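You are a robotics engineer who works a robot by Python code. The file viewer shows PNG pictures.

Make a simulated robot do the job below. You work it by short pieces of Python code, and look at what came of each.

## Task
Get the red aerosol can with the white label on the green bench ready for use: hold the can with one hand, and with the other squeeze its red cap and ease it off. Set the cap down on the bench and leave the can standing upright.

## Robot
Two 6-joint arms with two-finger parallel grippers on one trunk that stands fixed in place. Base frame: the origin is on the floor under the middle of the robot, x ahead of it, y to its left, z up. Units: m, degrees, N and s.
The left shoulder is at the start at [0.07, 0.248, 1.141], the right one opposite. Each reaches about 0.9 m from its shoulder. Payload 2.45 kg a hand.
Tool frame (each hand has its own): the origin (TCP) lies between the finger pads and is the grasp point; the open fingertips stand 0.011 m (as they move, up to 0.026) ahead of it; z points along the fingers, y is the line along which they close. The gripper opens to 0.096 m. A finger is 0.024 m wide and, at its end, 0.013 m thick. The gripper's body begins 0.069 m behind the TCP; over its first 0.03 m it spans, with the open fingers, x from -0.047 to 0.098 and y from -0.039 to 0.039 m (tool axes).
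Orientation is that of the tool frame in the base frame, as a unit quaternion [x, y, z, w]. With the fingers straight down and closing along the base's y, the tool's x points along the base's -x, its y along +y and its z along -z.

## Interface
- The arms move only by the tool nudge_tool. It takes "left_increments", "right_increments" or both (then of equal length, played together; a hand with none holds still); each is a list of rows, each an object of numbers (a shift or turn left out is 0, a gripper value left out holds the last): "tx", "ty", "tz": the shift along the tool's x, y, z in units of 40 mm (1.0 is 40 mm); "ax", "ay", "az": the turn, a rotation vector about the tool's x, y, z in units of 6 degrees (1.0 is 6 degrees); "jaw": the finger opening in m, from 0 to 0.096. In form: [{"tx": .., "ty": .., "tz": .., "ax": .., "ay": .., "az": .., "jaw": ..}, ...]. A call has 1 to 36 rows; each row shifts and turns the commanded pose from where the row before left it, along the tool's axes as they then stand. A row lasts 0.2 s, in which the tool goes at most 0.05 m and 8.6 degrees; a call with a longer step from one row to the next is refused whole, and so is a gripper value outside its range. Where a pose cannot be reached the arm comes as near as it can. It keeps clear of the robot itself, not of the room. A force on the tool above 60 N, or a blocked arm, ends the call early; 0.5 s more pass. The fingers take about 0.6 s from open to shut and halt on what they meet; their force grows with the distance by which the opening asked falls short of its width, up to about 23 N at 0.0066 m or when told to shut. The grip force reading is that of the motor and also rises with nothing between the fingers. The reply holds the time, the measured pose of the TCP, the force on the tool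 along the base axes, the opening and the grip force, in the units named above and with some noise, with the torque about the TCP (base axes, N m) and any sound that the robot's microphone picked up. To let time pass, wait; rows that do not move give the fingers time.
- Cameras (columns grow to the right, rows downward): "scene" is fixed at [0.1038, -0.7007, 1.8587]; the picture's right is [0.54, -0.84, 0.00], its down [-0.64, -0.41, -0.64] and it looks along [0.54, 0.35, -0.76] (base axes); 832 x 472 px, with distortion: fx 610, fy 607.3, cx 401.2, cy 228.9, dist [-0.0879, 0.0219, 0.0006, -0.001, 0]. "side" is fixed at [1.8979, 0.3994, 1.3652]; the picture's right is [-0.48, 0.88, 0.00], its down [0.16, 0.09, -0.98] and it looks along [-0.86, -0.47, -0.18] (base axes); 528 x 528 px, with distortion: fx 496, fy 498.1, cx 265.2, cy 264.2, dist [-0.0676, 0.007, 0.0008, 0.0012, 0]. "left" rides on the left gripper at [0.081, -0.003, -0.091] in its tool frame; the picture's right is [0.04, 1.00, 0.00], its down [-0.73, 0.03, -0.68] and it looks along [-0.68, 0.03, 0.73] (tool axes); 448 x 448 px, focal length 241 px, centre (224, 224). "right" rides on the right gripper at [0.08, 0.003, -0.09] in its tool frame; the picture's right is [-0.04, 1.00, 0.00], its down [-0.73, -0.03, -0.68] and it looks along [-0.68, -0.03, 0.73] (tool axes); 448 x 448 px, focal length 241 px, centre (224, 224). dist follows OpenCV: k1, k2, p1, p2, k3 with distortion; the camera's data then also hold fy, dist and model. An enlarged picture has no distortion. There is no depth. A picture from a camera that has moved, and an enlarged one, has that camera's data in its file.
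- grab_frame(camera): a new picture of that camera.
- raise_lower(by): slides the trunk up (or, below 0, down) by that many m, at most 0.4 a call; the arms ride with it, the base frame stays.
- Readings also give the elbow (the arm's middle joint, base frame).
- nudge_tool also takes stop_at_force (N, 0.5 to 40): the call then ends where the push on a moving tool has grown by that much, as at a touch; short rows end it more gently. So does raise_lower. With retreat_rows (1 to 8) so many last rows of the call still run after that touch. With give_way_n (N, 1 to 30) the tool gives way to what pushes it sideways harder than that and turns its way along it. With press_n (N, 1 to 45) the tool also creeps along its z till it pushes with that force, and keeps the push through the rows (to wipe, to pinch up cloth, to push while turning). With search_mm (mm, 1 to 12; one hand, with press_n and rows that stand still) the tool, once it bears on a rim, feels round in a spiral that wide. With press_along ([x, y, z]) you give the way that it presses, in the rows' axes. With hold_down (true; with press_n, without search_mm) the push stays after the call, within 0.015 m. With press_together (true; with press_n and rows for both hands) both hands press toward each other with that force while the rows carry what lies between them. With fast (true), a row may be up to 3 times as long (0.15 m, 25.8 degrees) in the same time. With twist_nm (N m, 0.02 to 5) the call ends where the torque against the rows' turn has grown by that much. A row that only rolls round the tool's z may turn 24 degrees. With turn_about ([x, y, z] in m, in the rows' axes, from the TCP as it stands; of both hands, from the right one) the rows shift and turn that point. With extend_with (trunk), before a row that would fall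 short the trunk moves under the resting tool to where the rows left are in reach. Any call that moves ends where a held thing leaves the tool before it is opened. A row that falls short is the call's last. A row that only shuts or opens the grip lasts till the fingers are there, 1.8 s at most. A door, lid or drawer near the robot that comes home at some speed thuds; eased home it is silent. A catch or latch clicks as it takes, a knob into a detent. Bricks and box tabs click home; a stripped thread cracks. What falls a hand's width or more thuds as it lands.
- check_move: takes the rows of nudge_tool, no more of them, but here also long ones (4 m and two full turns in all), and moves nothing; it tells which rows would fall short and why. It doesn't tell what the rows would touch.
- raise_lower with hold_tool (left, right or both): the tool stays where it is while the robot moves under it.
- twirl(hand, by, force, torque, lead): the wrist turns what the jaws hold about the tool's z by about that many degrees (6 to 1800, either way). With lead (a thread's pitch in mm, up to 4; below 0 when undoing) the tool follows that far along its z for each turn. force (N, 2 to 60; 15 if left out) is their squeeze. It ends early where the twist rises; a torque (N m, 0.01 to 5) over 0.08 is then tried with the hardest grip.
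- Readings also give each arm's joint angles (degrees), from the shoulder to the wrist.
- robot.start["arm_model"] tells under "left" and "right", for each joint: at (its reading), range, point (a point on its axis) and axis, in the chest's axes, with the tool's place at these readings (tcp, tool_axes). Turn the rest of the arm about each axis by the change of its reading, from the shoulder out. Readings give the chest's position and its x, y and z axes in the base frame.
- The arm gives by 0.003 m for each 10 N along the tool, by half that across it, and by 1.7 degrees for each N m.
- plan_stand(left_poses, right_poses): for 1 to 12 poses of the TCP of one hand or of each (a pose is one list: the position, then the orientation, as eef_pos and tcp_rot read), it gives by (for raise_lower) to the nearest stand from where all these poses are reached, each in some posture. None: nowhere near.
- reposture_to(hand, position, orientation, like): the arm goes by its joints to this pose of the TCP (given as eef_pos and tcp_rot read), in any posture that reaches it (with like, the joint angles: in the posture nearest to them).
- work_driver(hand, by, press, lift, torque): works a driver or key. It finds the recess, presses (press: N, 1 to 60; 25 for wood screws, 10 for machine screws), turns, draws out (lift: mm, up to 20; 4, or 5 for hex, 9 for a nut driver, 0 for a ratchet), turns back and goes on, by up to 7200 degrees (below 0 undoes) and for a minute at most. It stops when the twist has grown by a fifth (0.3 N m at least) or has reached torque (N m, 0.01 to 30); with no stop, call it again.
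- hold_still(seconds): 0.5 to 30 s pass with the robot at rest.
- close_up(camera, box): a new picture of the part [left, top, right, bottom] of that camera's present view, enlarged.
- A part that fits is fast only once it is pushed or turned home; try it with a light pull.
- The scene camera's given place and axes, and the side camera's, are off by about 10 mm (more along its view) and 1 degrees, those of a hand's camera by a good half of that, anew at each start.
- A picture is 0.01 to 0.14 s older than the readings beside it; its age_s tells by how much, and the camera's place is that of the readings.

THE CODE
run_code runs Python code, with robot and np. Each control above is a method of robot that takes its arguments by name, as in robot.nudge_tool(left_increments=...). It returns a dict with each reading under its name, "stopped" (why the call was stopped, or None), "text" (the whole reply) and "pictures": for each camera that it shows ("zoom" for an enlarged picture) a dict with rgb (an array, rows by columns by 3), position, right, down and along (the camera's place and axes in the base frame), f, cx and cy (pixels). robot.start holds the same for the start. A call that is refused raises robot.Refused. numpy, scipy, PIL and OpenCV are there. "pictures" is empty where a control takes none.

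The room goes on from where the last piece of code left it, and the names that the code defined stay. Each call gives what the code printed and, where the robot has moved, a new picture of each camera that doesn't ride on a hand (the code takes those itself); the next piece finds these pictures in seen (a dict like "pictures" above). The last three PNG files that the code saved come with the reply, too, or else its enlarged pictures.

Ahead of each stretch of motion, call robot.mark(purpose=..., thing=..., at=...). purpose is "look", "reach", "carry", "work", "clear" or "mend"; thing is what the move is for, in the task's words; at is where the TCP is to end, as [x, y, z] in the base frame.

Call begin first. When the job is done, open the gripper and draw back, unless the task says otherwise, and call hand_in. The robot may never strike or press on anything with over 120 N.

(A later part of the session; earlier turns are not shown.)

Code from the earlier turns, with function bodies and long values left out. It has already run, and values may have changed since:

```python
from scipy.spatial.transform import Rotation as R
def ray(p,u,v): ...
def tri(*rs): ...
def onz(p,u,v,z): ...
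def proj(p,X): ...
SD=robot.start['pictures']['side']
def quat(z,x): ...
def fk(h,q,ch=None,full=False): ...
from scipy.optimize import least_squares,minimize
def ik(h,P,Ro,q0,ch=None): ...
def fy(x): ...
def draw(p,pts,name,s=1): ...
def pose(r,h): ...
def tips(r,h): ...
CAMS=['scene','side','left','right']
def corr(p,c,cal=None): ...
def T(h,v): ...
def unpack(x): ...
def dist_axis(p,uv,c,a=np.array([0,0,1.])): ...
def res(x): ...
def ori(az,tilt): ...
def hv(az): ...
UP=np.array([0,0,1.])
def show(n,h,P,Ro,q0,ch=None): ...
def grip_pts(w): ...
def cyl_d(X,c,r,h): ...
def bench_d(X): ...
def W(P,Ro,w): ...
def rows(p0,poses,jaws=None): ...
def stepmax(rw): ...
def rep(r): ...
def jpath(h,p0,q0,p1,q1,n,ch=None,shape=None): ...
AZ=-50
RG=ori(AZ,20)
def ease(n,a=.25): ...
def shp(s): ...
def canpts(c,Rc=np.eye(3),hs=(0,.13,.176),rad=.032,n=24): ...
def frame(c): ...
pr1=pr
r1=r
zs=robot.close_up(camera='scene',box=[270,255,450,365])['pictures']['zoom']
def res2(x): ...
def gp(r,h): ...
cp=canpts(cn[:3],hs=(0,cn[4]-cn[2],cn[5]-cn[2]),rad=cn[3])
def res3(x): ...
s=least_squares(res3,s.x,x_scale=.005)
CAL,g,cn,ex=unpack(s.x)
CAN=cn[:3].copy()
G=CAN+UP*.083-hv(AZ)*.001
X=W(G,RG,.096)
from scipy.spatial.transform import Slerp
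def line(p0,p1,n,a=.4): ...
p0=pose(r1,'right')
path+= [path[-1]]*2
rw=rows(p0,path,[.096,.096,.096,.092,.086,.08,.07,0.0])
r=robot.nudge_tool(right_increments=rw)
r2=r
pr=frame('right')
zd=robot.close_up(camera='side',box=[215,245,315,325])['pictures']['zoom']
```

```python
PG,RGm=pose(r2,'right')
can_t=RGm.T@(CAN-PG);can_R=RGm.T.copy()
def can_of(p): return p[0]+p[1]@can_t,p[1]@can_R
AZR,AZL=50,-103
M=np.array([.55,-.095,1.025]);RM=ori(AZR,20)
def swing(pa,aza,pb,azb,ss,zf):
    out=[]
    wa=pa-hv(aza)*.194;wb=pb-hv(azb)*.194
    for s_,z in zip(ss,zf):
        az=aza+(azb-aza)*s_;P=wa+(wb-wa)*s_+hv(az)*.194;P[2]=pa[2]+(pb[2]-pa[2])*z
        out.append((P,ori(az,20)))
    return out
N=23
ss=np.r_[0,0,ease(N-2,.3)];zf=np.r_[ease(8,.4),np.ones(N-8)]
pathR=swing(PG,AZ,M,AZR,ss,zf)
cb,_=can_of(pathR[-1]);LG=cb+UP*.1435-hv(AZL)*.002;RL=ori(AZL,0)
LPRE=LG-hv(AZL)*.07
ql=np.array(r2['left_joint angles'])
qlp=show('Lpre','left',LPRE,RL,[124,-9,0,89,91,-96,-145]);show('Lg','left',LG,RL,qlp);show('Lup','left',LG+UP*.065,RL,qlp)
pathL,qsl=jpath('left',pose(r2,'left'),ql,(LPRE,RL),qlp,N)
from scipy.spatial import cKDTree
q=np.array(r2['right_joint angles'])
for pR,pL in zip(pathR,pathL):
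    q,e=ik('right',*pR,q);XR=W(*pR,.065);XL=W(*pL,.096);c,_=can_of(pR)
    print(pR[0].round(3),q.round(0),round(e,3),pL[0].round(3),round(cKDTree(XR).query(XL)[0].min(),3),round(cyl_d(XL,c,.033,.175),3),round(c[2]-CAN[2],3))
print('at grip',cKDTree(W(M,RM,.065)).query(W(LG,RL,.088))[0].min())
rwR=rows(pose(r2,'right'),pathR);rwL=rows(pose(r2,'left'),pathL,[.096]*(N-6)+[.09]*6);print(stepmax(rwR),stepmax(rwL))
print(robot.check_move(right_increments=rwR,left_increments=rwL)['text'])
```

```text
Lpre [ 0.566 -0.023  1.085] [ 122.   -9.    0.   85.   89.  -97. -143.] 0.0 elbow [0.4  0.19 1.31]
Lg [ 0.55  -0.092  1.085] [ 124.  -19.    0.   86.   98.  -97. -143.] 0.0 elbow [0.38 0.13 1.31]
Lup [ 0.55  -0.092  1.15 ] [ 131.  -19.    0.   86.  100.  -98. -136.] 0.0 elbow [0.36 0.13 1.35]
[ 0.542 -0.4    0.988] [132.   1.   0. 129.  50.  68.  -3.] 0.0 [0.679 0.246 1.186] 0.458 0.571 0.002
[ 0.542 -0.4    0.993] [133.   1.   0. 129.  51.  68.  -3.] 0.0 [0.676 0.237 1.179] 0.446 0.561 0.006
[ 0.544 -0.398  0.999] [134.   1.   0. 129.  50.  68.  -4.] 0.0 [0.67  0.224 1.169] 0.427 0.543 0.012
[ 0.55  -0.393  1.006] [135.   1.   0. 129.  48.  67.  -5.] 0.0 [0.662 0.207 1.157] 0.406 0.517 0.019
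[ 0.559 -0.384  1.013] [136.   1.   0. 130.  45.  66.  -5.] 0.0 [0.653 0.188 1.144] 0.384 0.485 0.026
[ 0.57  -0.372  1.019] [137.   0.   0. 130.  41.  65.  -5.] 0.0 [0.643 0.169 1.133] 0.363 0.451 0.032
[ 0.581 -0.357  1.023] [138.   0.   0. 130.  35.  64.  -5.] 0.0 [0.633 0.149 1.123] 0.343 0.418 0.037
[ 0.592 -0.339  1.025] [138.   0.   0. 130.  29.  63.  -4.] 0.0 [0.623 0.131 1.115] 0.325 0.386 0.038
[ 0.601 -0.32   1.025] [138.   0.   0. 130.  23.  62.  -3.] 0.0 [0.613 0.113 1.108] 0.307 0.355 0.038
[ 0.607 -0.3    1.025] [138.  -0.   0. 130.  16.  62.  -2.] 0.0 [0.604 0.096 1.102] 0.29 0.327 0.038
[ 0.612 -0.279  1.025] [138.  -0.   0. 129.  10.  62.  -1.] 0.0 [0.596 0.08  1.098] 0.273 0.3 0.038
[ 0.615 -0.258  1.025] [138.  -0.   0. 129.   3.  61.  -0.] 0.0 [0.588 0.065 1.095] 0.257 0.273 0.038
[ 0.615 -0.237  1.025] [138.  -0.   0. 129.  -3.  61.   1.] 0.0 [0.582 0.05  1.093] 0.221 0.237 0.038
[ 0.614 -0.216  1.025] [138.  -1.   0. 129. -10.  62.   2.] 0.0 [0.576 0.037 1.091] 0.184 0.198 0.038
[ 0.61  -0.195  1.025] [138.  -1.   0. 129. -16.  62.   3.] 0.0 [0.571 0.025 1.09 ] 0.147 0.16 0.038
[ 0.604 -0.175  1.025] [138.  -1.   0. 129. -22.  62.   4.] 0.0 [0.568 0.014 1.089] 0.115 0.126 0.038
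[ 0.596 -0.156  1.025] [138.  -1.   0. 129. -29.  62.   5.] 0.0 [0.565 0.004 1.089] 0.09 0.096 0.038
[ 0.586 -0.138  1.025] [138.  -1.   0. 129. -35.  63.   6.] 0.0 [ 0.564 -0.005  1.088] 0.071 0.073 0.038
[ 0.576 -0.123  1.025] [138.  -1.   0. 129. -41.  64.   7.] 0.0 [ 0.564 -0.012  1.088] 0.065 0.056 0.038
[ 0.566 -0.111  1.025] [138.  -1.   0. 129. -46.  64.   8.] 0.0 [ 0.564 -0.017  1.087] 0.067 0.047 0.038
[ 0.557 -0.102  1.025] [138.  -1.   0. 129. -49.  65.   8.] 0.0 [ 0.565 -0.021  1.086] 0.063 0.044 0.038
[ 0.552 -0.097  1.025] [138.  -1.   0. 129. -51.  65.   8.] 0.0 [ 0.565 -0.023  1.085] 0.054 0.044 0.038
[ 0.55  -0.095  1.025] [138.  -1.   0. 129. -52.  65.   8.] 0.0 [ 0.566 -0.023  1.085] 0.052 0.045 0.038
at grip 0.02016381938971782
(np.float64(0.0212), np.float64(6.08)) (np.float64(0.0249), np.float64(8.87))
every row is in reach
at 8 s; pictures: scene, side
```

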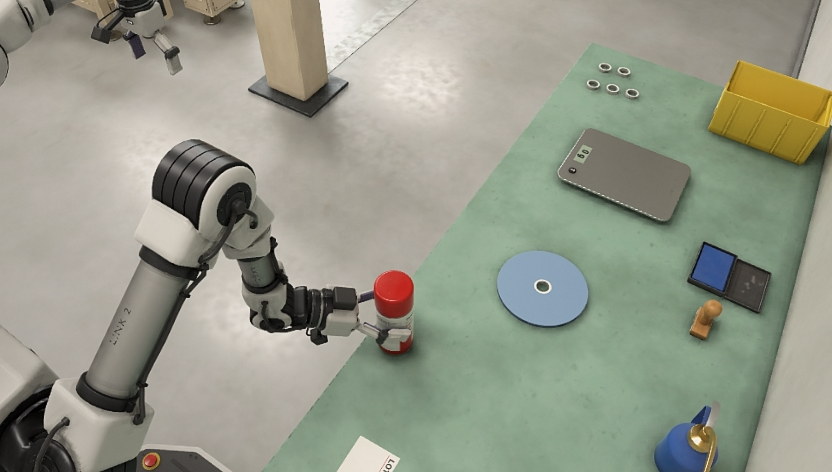

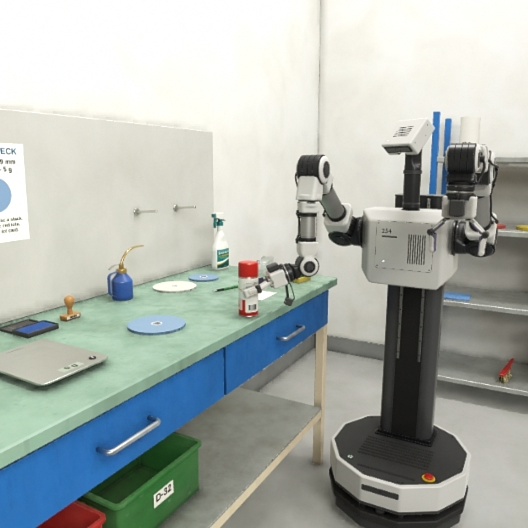

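```python
N=25
ss=np.r_[0,0,ease(N-2,.3)];zf=np.r_[ease(8,.4),np.ones(N-8)]
pathR=swing(PG,AZ,M,AZR,ss,zf)
pathL,qsl=jpath('left',pose(r2,'left'),ql,(LPRE,RL),qlp,N)
rwR=rows(pose(r2,'right'),pathR);rwL=rows(pose(r2,'left'),pathL);print(stepmax(rwR),stepmax(rwL))
robot.mark(purpose='carry',thing='red aerosol can',at=M.tolist())
r=robot.nudge_tool(right_increments=rwR,left_increments=rwL);rep(r);r3=r
cb,cR=can_of(pose(r,'right'));print(cb,cR[:,2])
cp=canpts(cb,cR,hs=(0,.1284,.174))
pl=frame('left');draw(corr(pl,'left'),cp,'a.png',2)
pr=frame('right');draw(corr(pr,'right'),cp,'c.png',2)
u,v=proj(SD,cb+UP*.1)[0]
zd=robot.close_up(camera='side',box=[int(u-55),int(v-55),int(u+55),int(v+55)])['pictures']['zoom'];draw(corr(zd,'side'),cp+gp(r,'left'),'b.png',1.5)
```

```text
(np.float64(0.0194), np.float64(5.55)) (np.float64(0.023), np.float64(8.11))
stopped None
time 14.1
left_eef_pos [0.5628, -0.0245, 1.0861]
left_tcp_rot [0.554, 0.44, -0.552, 0.44]
left_wrist_force [0.1, 0.6, -0.4]
left_moment [-0.01, 0.01, -0.03]
left_width 0.0959
left_grasp_force 0.1
left_joint angles [123.6, -9.6, 0.0, 87.0, 88.9, -97.2, -144.4]
left_elbow [0.3953, 0.1885, 1.3186]
right_eef_pos [0.5497, -0.0942, 1.0233]
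right_tcp_rot [-0.347, 0.741, 0.242, 0.521]
right_wrist_force [-0.5, 0.0, -2.8]
right_moment [0.01, 0.01, -0.01]
right_width 0.0647
right_grasp_force 22.3
right_joint angles [138.2, -1.8, 0.0, 129.7, -51.5, 65.8, 7.5]
right_elbow [0.3437, -0.2375, 1.4005]
left joints allow a turn about the tool's z of [20.0, -310.0]
right joints allow a turn about the tool's z of [160.0, -180.0]
trunk travel left (down, up) [-0.625, 0.215]
chest position [0.0042, -0.001, 1.1405]
[ 0.54947093 -0.09270075  0.93997581] [-0.00323705 -0.00233752  0.99999203]
at 14 s; pictures: scene, side, a.png, c.png, b.png
```

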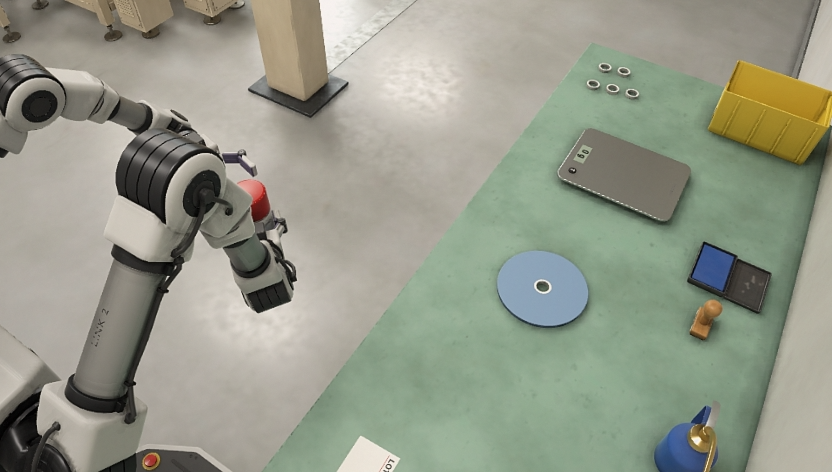

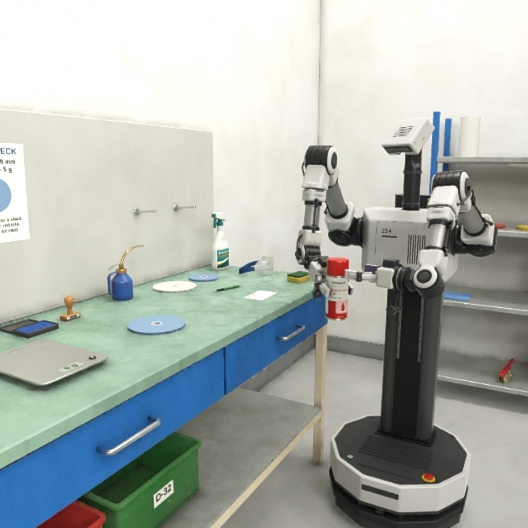

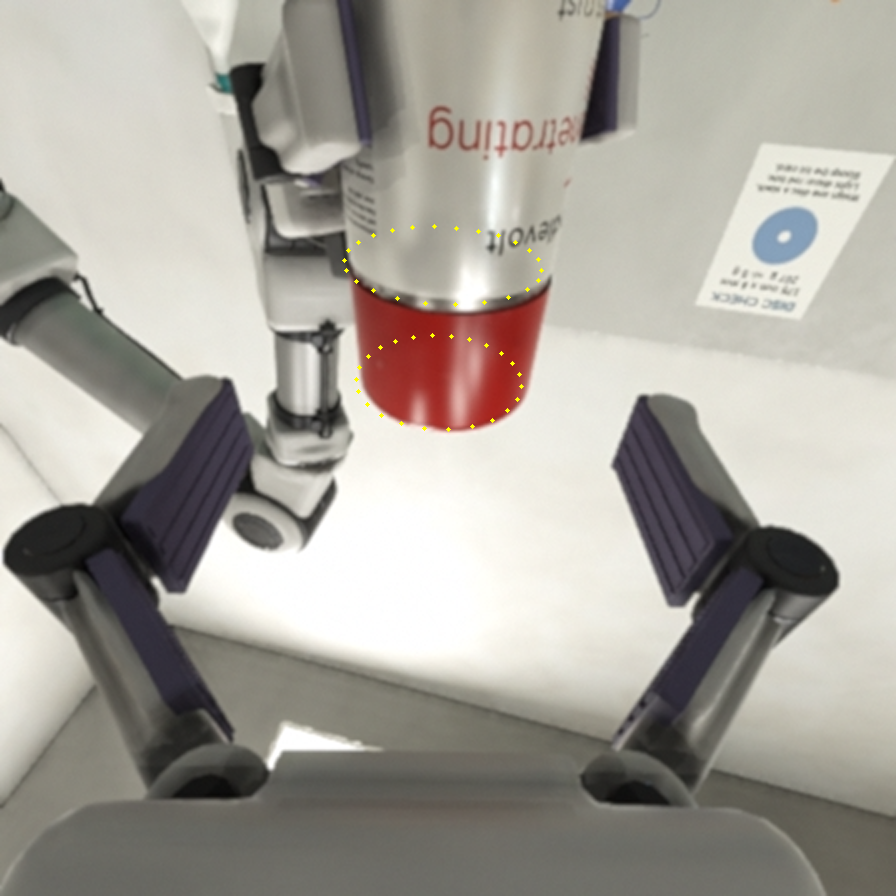

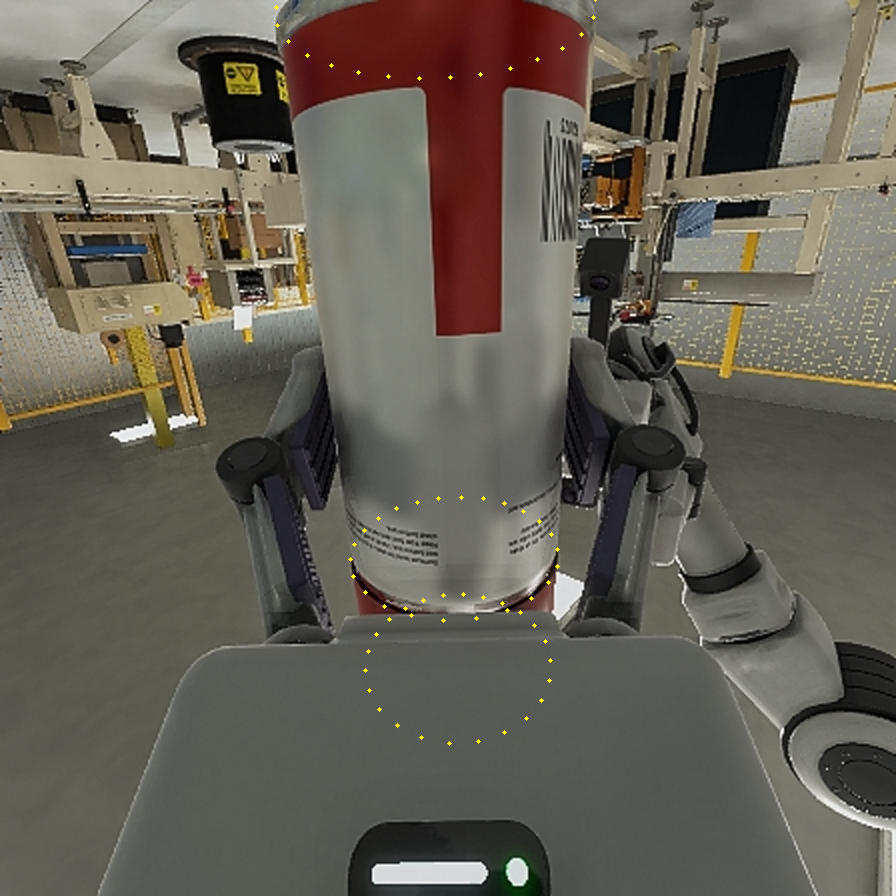

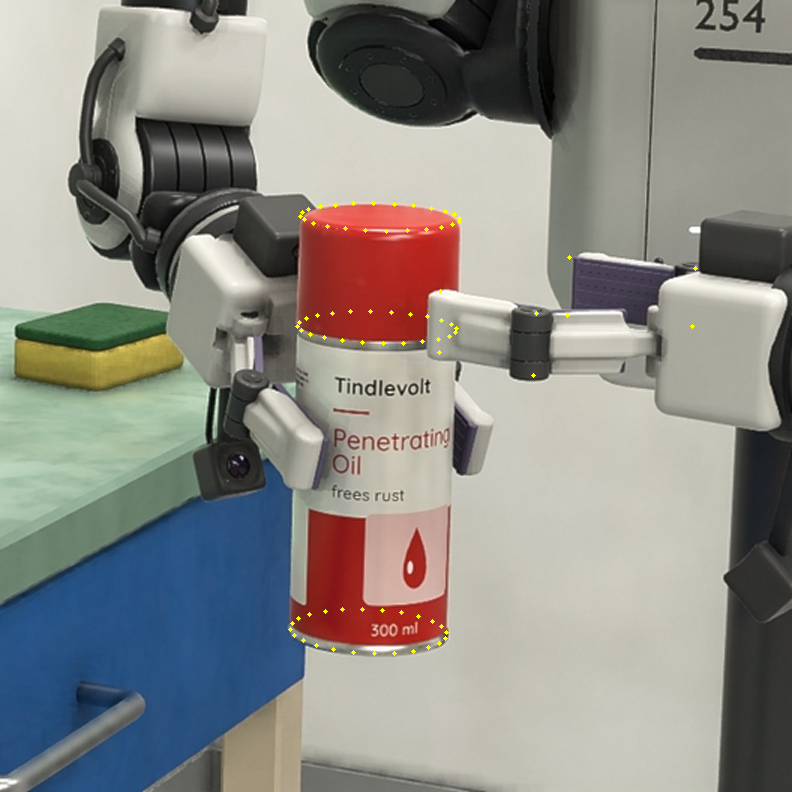

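```python
LG=cb+cR[:,2]*.1455-hv(AZL)*.002+RL[:,1]*.0016
p0=pose(r3,'left')
path=line(p0,(LG,RL),7);path+=[path[-1]]*2
rw=rows(p0,path,[.096,.093,.09,.087,.084,.082,.08,.071,0.0])
print(LG,min(cKDTree(W(*pose(r3,'right'),.065)).query(W(*p,.088))[0].min() for p in path))
robot.mark(purpose='reach',thing='red cap',at=LG.tolist())
r=robot.nudge_tool(left_increments=rw);rep(r);r4=r
cb,cR=can_of(pose(r,'right'))
cp=canpts(cb,cR,hs=(0,.1284,.174))
pl=frame('left');draw(corr(pl,'left'),[],'a.png',2)
BOX=[int(u-55),int(v-60),int(u+55),int(v+50)]
zd=robot.close_up(camera='side',box=BOX)['pictures']['zoom'];draw(corr(zd,'side'),[],'b.png',1.5)
```

```text
[ 0.55100884 -0.09145204  1.08547465] 0.0197689915634635
stopped None
time 17.2
left_eef_pos [0.554, -0.089, 1.0845]
left_tcp_rot [-0.552, -0.441, 0.556, -0.438]
left_wrist_force [-3.0, 1.2, 0.1]
left_mean force [-2.3, 0.81, 0.16]
left_moment [-0.02, 0.01, 0.03]
left_width 0.0646
left_grasp_force 22.6
left_joint angles [124.3, -18.6, 0.0, 86.4, 98.2, -96.9, -142.9]
left_elbow [0.381, 0.1287, 1.3162]
right_eef_pos [0.5515, -0.0938, 1.0245]
right_tcp_rot [-0.345, 0.743, 0.243, 0.519]
right_wrist_force [3.7, -1.0, -3.9]
right_mean force [2.57, -1.27, -3.0]
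right_moment [0.03, 0.23, -0.02]
right_width 0.0647
right_grasp_force 23.0
right_joint angles [138.2, -1.8, 0.0, 129.5, -51.6, 65.6, 8.0]
right_elbow [0.3457, -0.2378, 1.3997]
left joints allow a turn about the tool's z of [30.0, -310.0]
trunk travel left (down, up) [-0.625, 0.215]
chest position [0.0046, -0.0016, 1.1412]
at 17 s; pictures: scene, side, a.png, b.png
```

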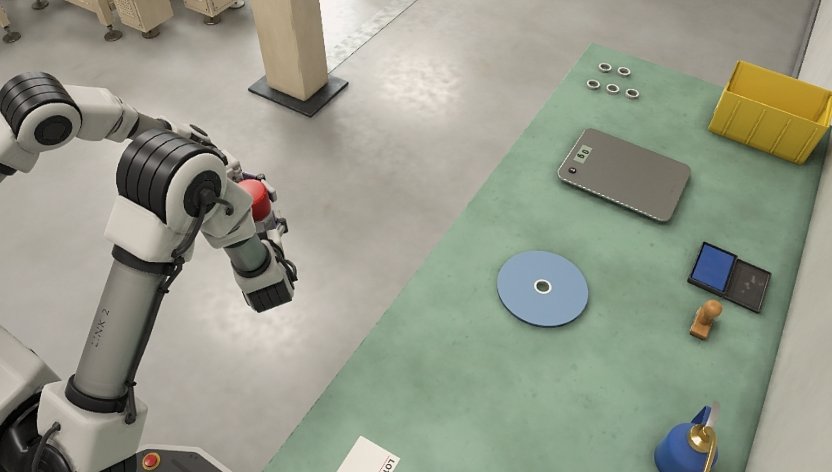

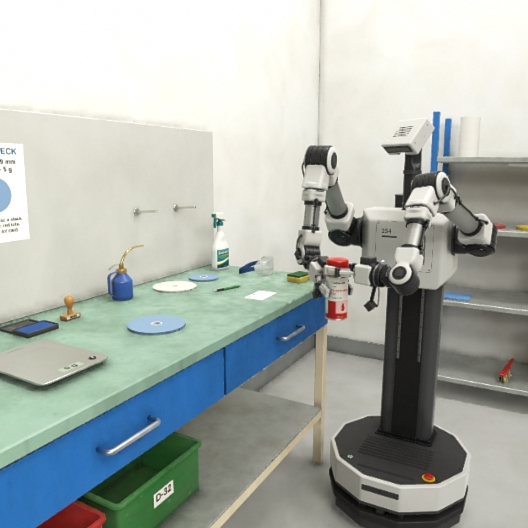

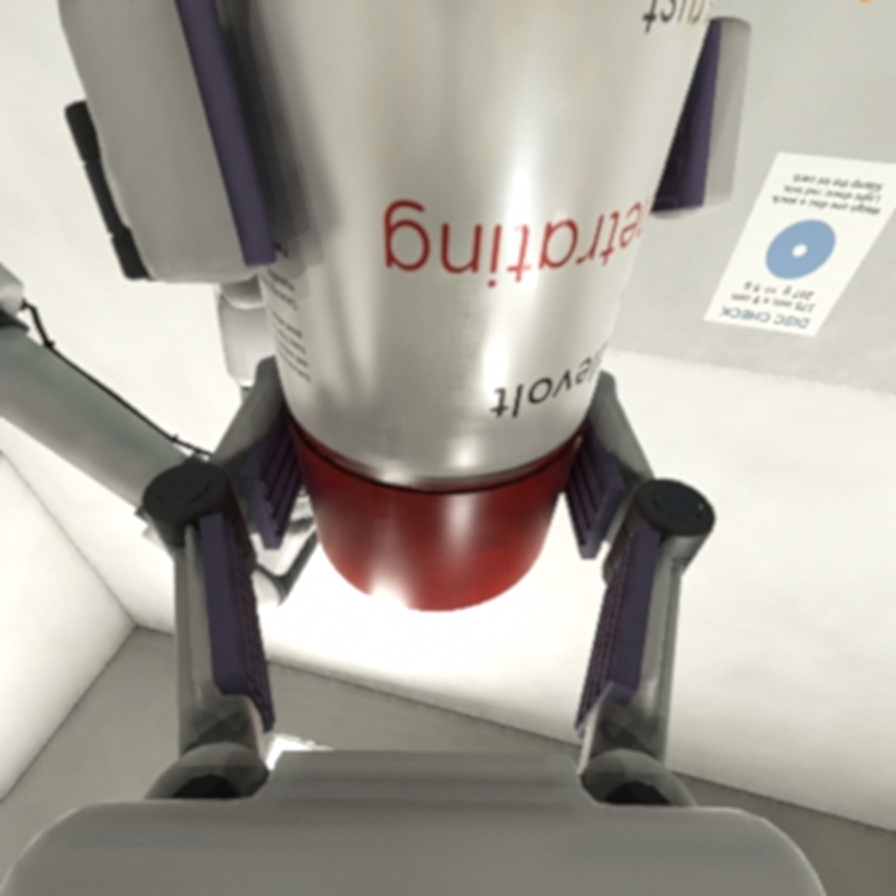

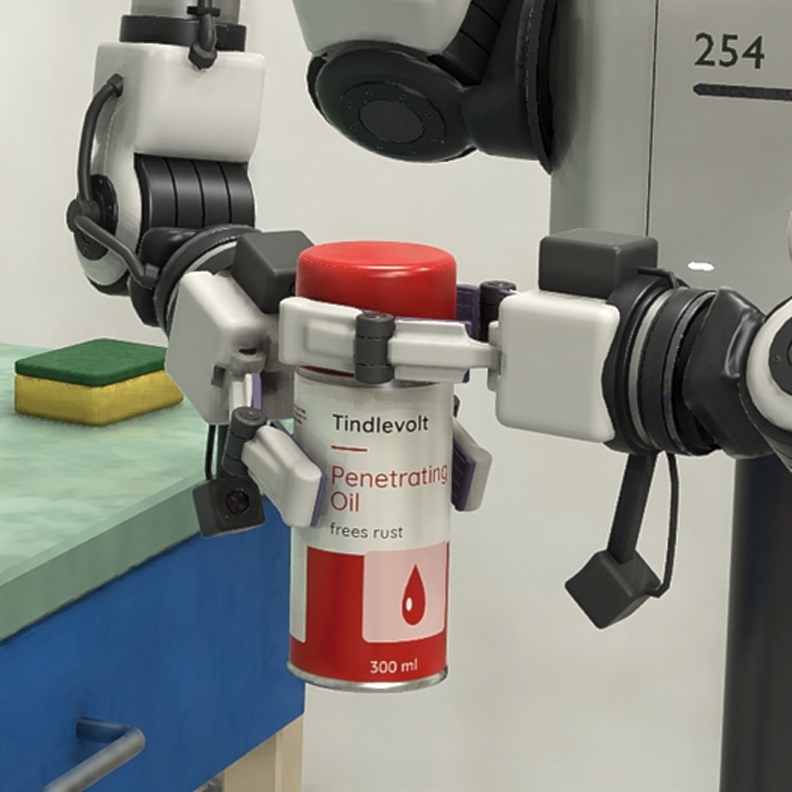

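```python
def apply_rows(p,rw):
    P,Ro=p
    for d in rw:
        P=P+Ro@np.array([d['tx'],d['ty'],d['tz']])*.04;Ro=Ro@R.from_rotvec(np.radians(6)*np.array([d['ax'],d['ay'],d['az']])).as_matrix()
    return P,Ro
cmdL=apply_rows(apply_rows(pose(r2,'left'),rwL),rw);print(cmdL[0])
cmdR=(M.copy(),RM)
path=[(cmdL[0]+np.array([-.0013,.0003,0])*min(1,(i+1)/2)+UP*.002*(i+1),cmdL[1]) for i in range(8)]
rwp=rows(cmdL,path)
robot.mark(purpose='work',thing='red cap',at=(cmdL[0]+UP*.062).tolist())
r=robot.nudge_tool(left_increments=rwp,stop_at_force=30);rep(r);r5=r
pl=frame('left');draw(corr(pl,'left'),[],'a.png',2)
zd=robot.close_up(camera='side',box=BOX)['pictures']['zoom'];draw(corr(zd,'side'),[],'b.png',1.5)
```

```text
[ 0.55383407 -0.09030354  1.08469103]
stopped None
time 19.3
left_eef_pos [0.5515, -0.0904, 1.1004]
left_tcp_rot [-0.553, -0.442, 0.555, -0.438]
left_wrist_force [-0.2, 0.3, 0.3]
left_moment [-0.03, -0.01, -0.03]
left_width 0.0646
left_grasp_force 22.7
left_joint angles [126.5, -18.9, 0.0, 87.4, 98.6, -97.3, -141.6]
left_elbow [0.3715, 0.1247, 1.3274]
right_eef_pos [0.551, -0.0936, 1.024]
right_tcp_rot [-0.346, 0.742, 0.242, 0.521]
right_wrist_force [0.2, -1.2, -3.5]
right_moment [0.0, 0.04, -0.02]
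right_width 0.0647
right_grasp_force 22.9
right_joint angles [138.2, -1.8, 0.0, 129.7, -51.5, 65.8, 7.5]
right_elbow [0.3457, -0.2378, 1.3997]
left joints allow a turn about the tool's z of [30.0, -310.0]
trunk travel left (down, up) [-0.625, 0.215]
chest position [0.0044, -0.0016, 1.1412]
heard pop
at 19 s; pictures: scene, side, a.png, b.png
```

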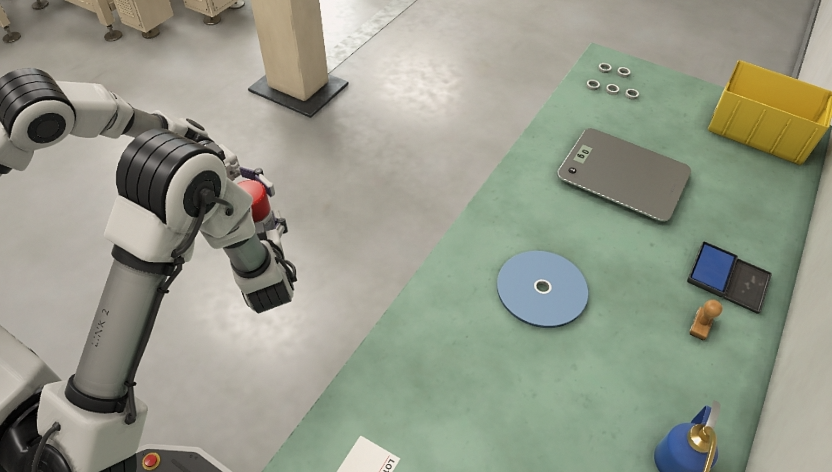

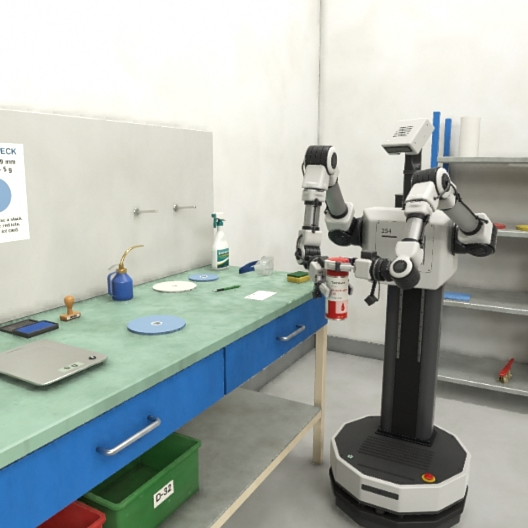

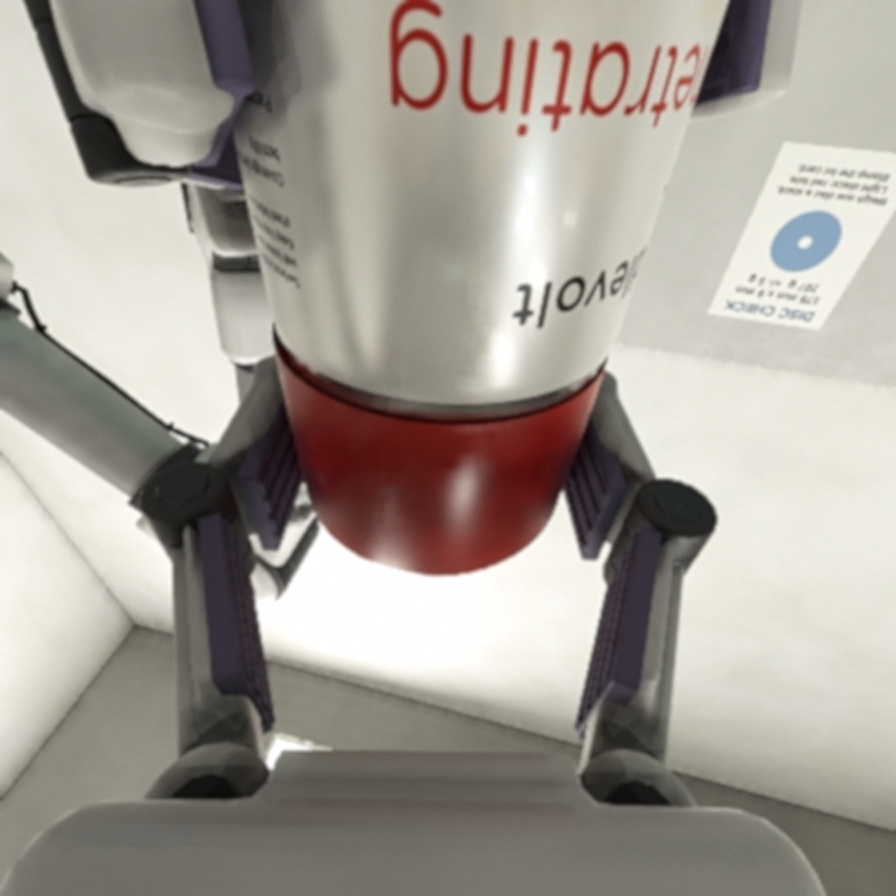

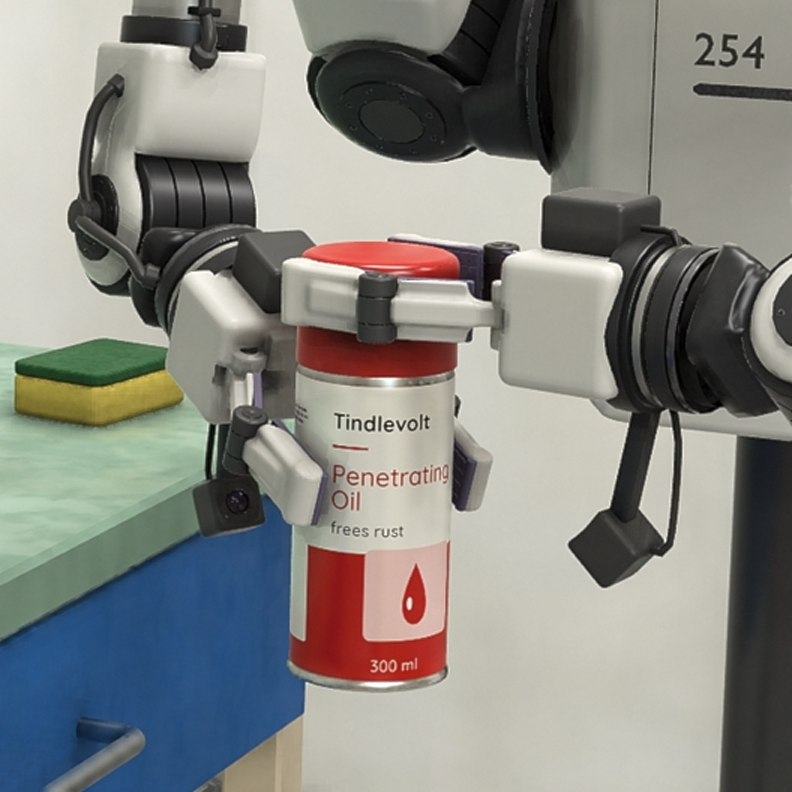

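```python
print(r5['text'])
zz=robot.close_up(camera='side',box=[int(u-22),int(v-32),int(u+18),int(v+8)])['pictures']['zoom'];draw(zz,[],'a.png',1.6)
zz2=robot.close_up(camera='left',box=[120,140,320,300])['pictures']['zoom'];draw(zz2,[],'b.png',2)
pr=frame('right');draw(pr,[],'c.png',2)
```

```text
time: 19.3
left_eef_pos: [0.5515, -0.0904, 1.1004]
left_tcp_rot: [-0.553, -0.442, 0.555, -0.438]
left_wrist_force: [-0.2, 0.3, 0.3]
left_moment: [-0.03, -0.01, -0.03]
left_width: 0.0646
left_grasp_force: 22.7
left_joint angles: [126.5, -18.9, 0.0, 87.4, 98.6, -97.3, -141.6]
left_elbow: [0.3715, 0.1247, 1.3274]
right_eef_pos: [0.551, -0.0936, 1.024]
right_tcp_rot: [-0.346, 0.742, 0.242, 0.521]
right_wrist_force: [0.2, -1.2, -3.5]
right_moment: [0.0, 0.04, -0.02]
right_width: 0.0647
right_grasp_force: 22.9
right_joint angles: [138.2, -1.8, 0.0, 129.7, -51.5, 65.8, 7.5]
right_elbow: [0.3457, -0.2378, 1.3997]
left joints allow a turn about the tool's z of: [30.0, -310.0]
trunk travel left (down, up): [-0.625, 0.215]
chest position: [0.0044, -0.0016, 1.1412]
chest axes: [[1.0, 0.0, -0.0043], [0.0, 1.0, 0.0007], [0.0043, -0.0007, 1.0]]
heard: pop
at 19 s; pictures: a.png, b.png, c.png
```

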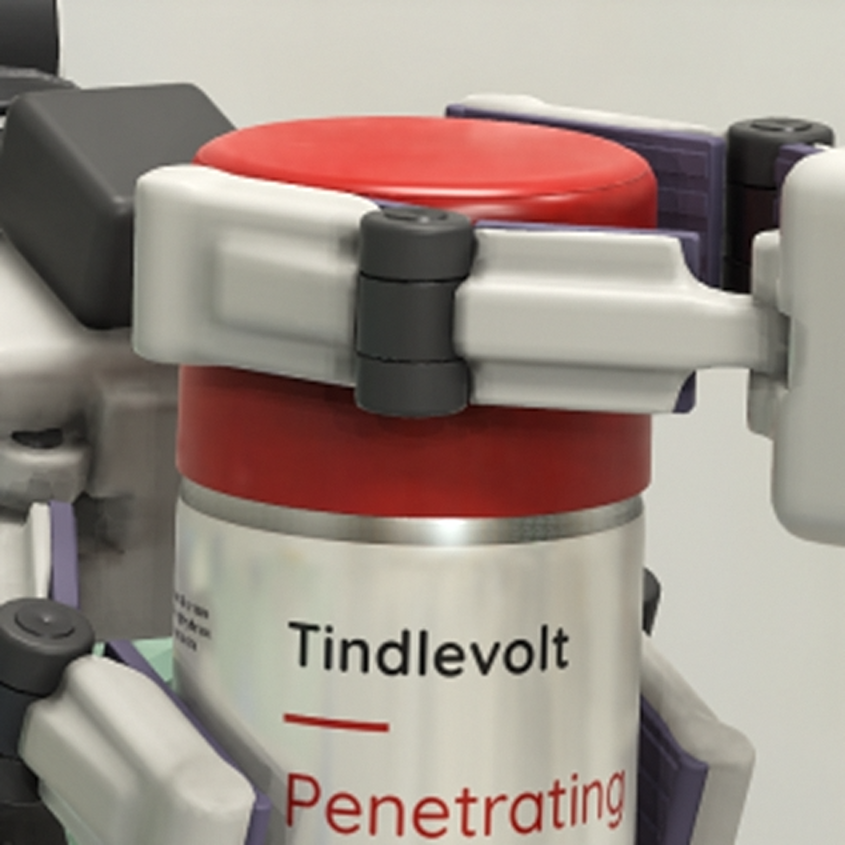

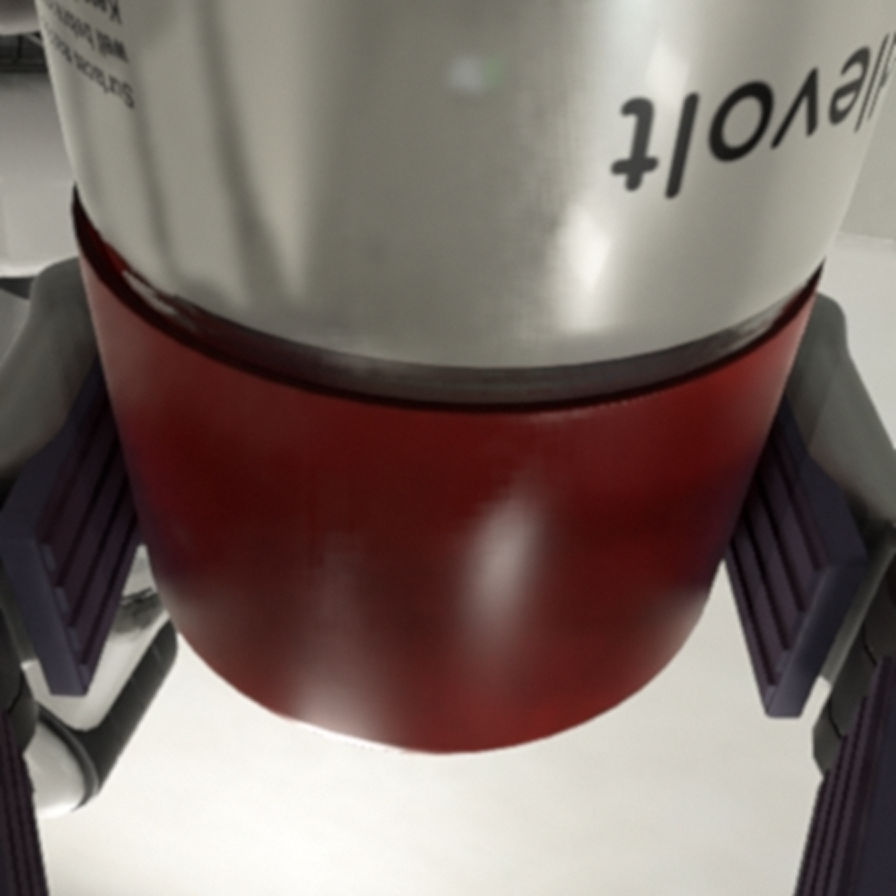

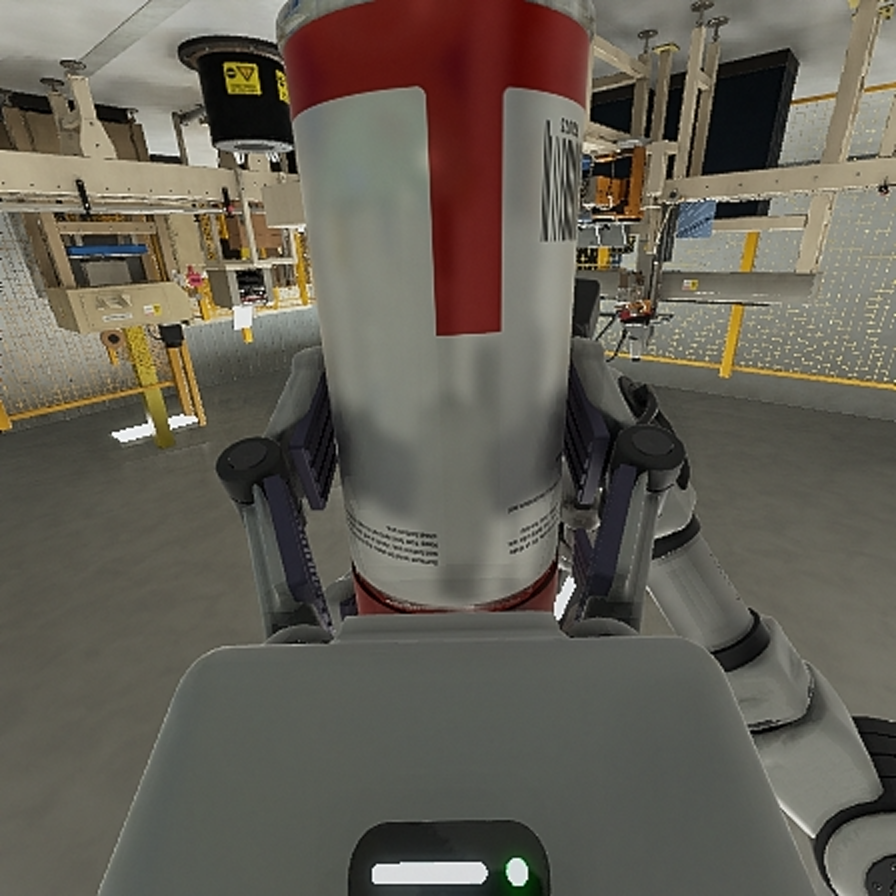

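```python
cmdL=apply_rows(cmdL,rwp)
path=[(cmdL[0]+UP*.0015*(i+1),cmdL[1]) for i in range(4)]
rwp=rows(cmdL,path)
r=robot.nudge_tool(left_increments=rwp,stop_at_force=6);rep(r);r6=r
zz=robot.close_up(camera='side',box=[int(u-22),int(v-32),int(u+18),int(v+8)])['pictures']['zoom'];draw(zz,[],'a.png',1.6)
pl=frame('left');draw(pl,[],'b.png',2)
```

```text
stopped None
time 20.5
left_eef_pos [0.5491, -0.0893, 1.1052]
left_tcp_rot [-0.553, -0.441, 0.554, -0.439]
left_wrist_force [0.5, -0.1, -0.9]
left_moment [0.01, -0.01, -0.01]
left_width 0.0646
left_grasp_force 22.7
left_joint angles [127.2, -18.9, 0.0, 87.7, 98.7, -97.5, -141.1]
left_elbow [0.3733, 0.1264, 1.3314]
right_eef_pos [0.551, -0.0937, 1.024]
right_tcp_rot [-0.346, 0.742, 0.24, 0.521]
right_wrist_force [0.5, 0.7, -3.5]
right_moment [0.01, 0.02, 0.01]
right_width 0.0647
right_grasp_force 23.1
right_joint angles [138.2, -1.8, 0.0, 129.7, -51.5, 65.8, 7.5]
right_elbow [0.3457, -0.2378, 1.3997]
left joints allow a turn about the tool's z of [30.0, -310.0]
trunk travel left (down, up) [-0.625, 0.215]
chest position [0.0045, -0.0017, 1.1412]
at 21 s; pictures: scene, side, a.png, b.png
```

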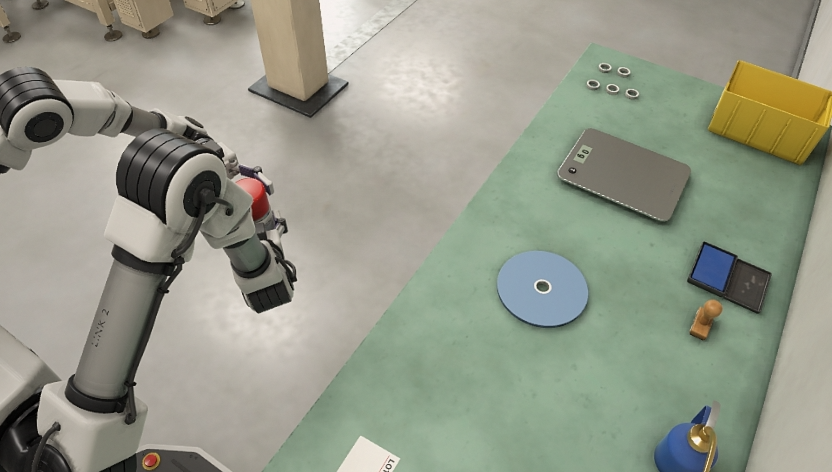

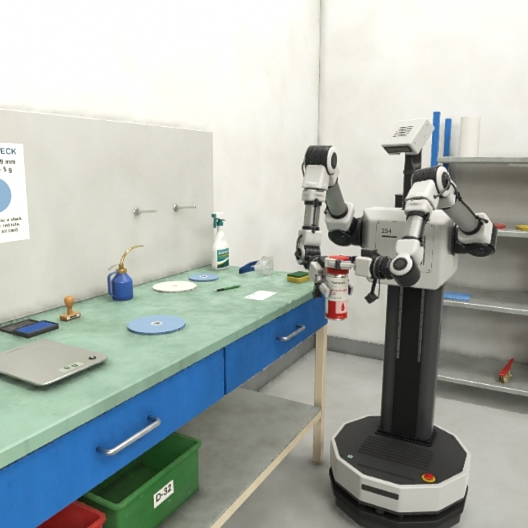

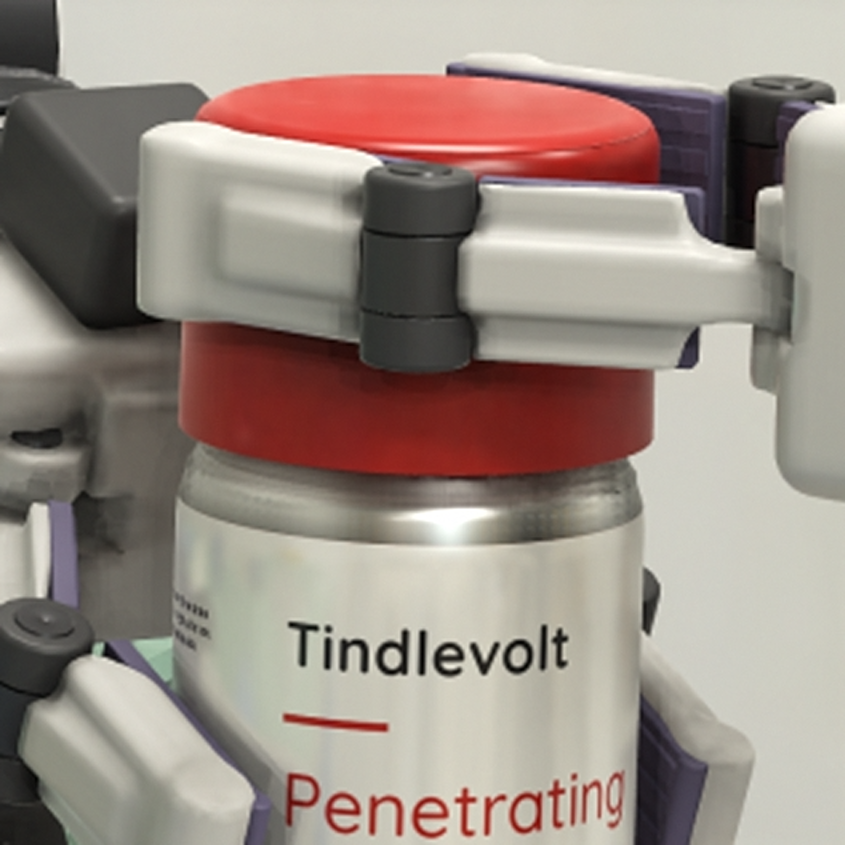

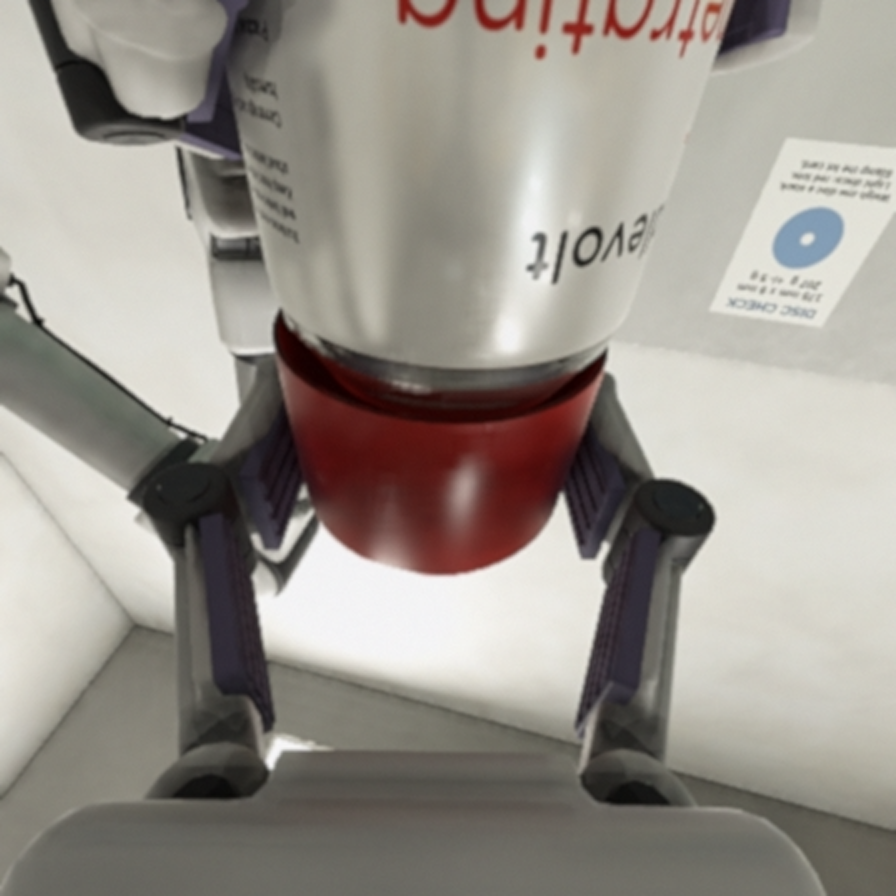

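```python
cmdL=apply_rows(cmdL,rwp)
path=line(cmdL,(cmdL[0]+UP*.05,cmdL[1]),6)
rwp=rows(cmdL,path)
robot.mark(purpose='work',thing='red cap',at=path[-1][0].tolist())
r=robot.nudge_tool(left_increments=rwp);rep(r);r7=r
cmdL=apply_rows(cmdL,rwp);print(cmdL[0])
zz=robot.close_up(camera='side',box=[int(u-35),int(v-55),int(u+35),int(v+15)])['pictures']['zoom'];draw(zz,[],'a.png',1.6)
pl=frame('left');draw(pl,[],'b.png',2)
```

```text
stopped None
time 21.4
left_eef_pos [0.5517, -0.0897, 1.1149]
left_tcp_rot [-0.553, -0.441, 0.555, -0.438]
left_wrist_force [-0.7, -0.1, -0.4]
left_moment [0.01, 0.02, 0.04]
left_width 0.0646
left_grasp_force 23.2
left_joint angles [128.1, -18.9, 0.0, 87.6, 98.9, -97.7, -140.1]
left_elbow [0.3705, 0.1254, 1.3347]
left hand out of reach, approached as far as the arm can row 2 (row 2: the arm would meet the robot's body; short by 0.005 m and 0.0 degrees)
right_eef_pos [0.5511, -0.0936, 1.0239]
right_tcp_rot [-0.346, 0.742, 0.24, 0.521]
right_wrist_force [-0.4, -0.5, -2.1]
right_moment [-0.02, 0.01, 0.03]
right_width 0.0647
right_grasp_force 22.5
right_joint angles [138.2, -1.8, 0.0, 129.7, -51.5, 65.8, 7.5]
right_elbow [0.3457, -0.2378, 1.3997]
left joints allow a turn about the tool's z of [30.0, -310.0]
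trunk travel left (down, up) [-0.625, 0.215]
chest position [0.0045, -0.0016, 1.1411]
[ 0.552533   -0.09000244  1.15669127]
at 21 s; pictures: scene, side, a.png, b.png
```

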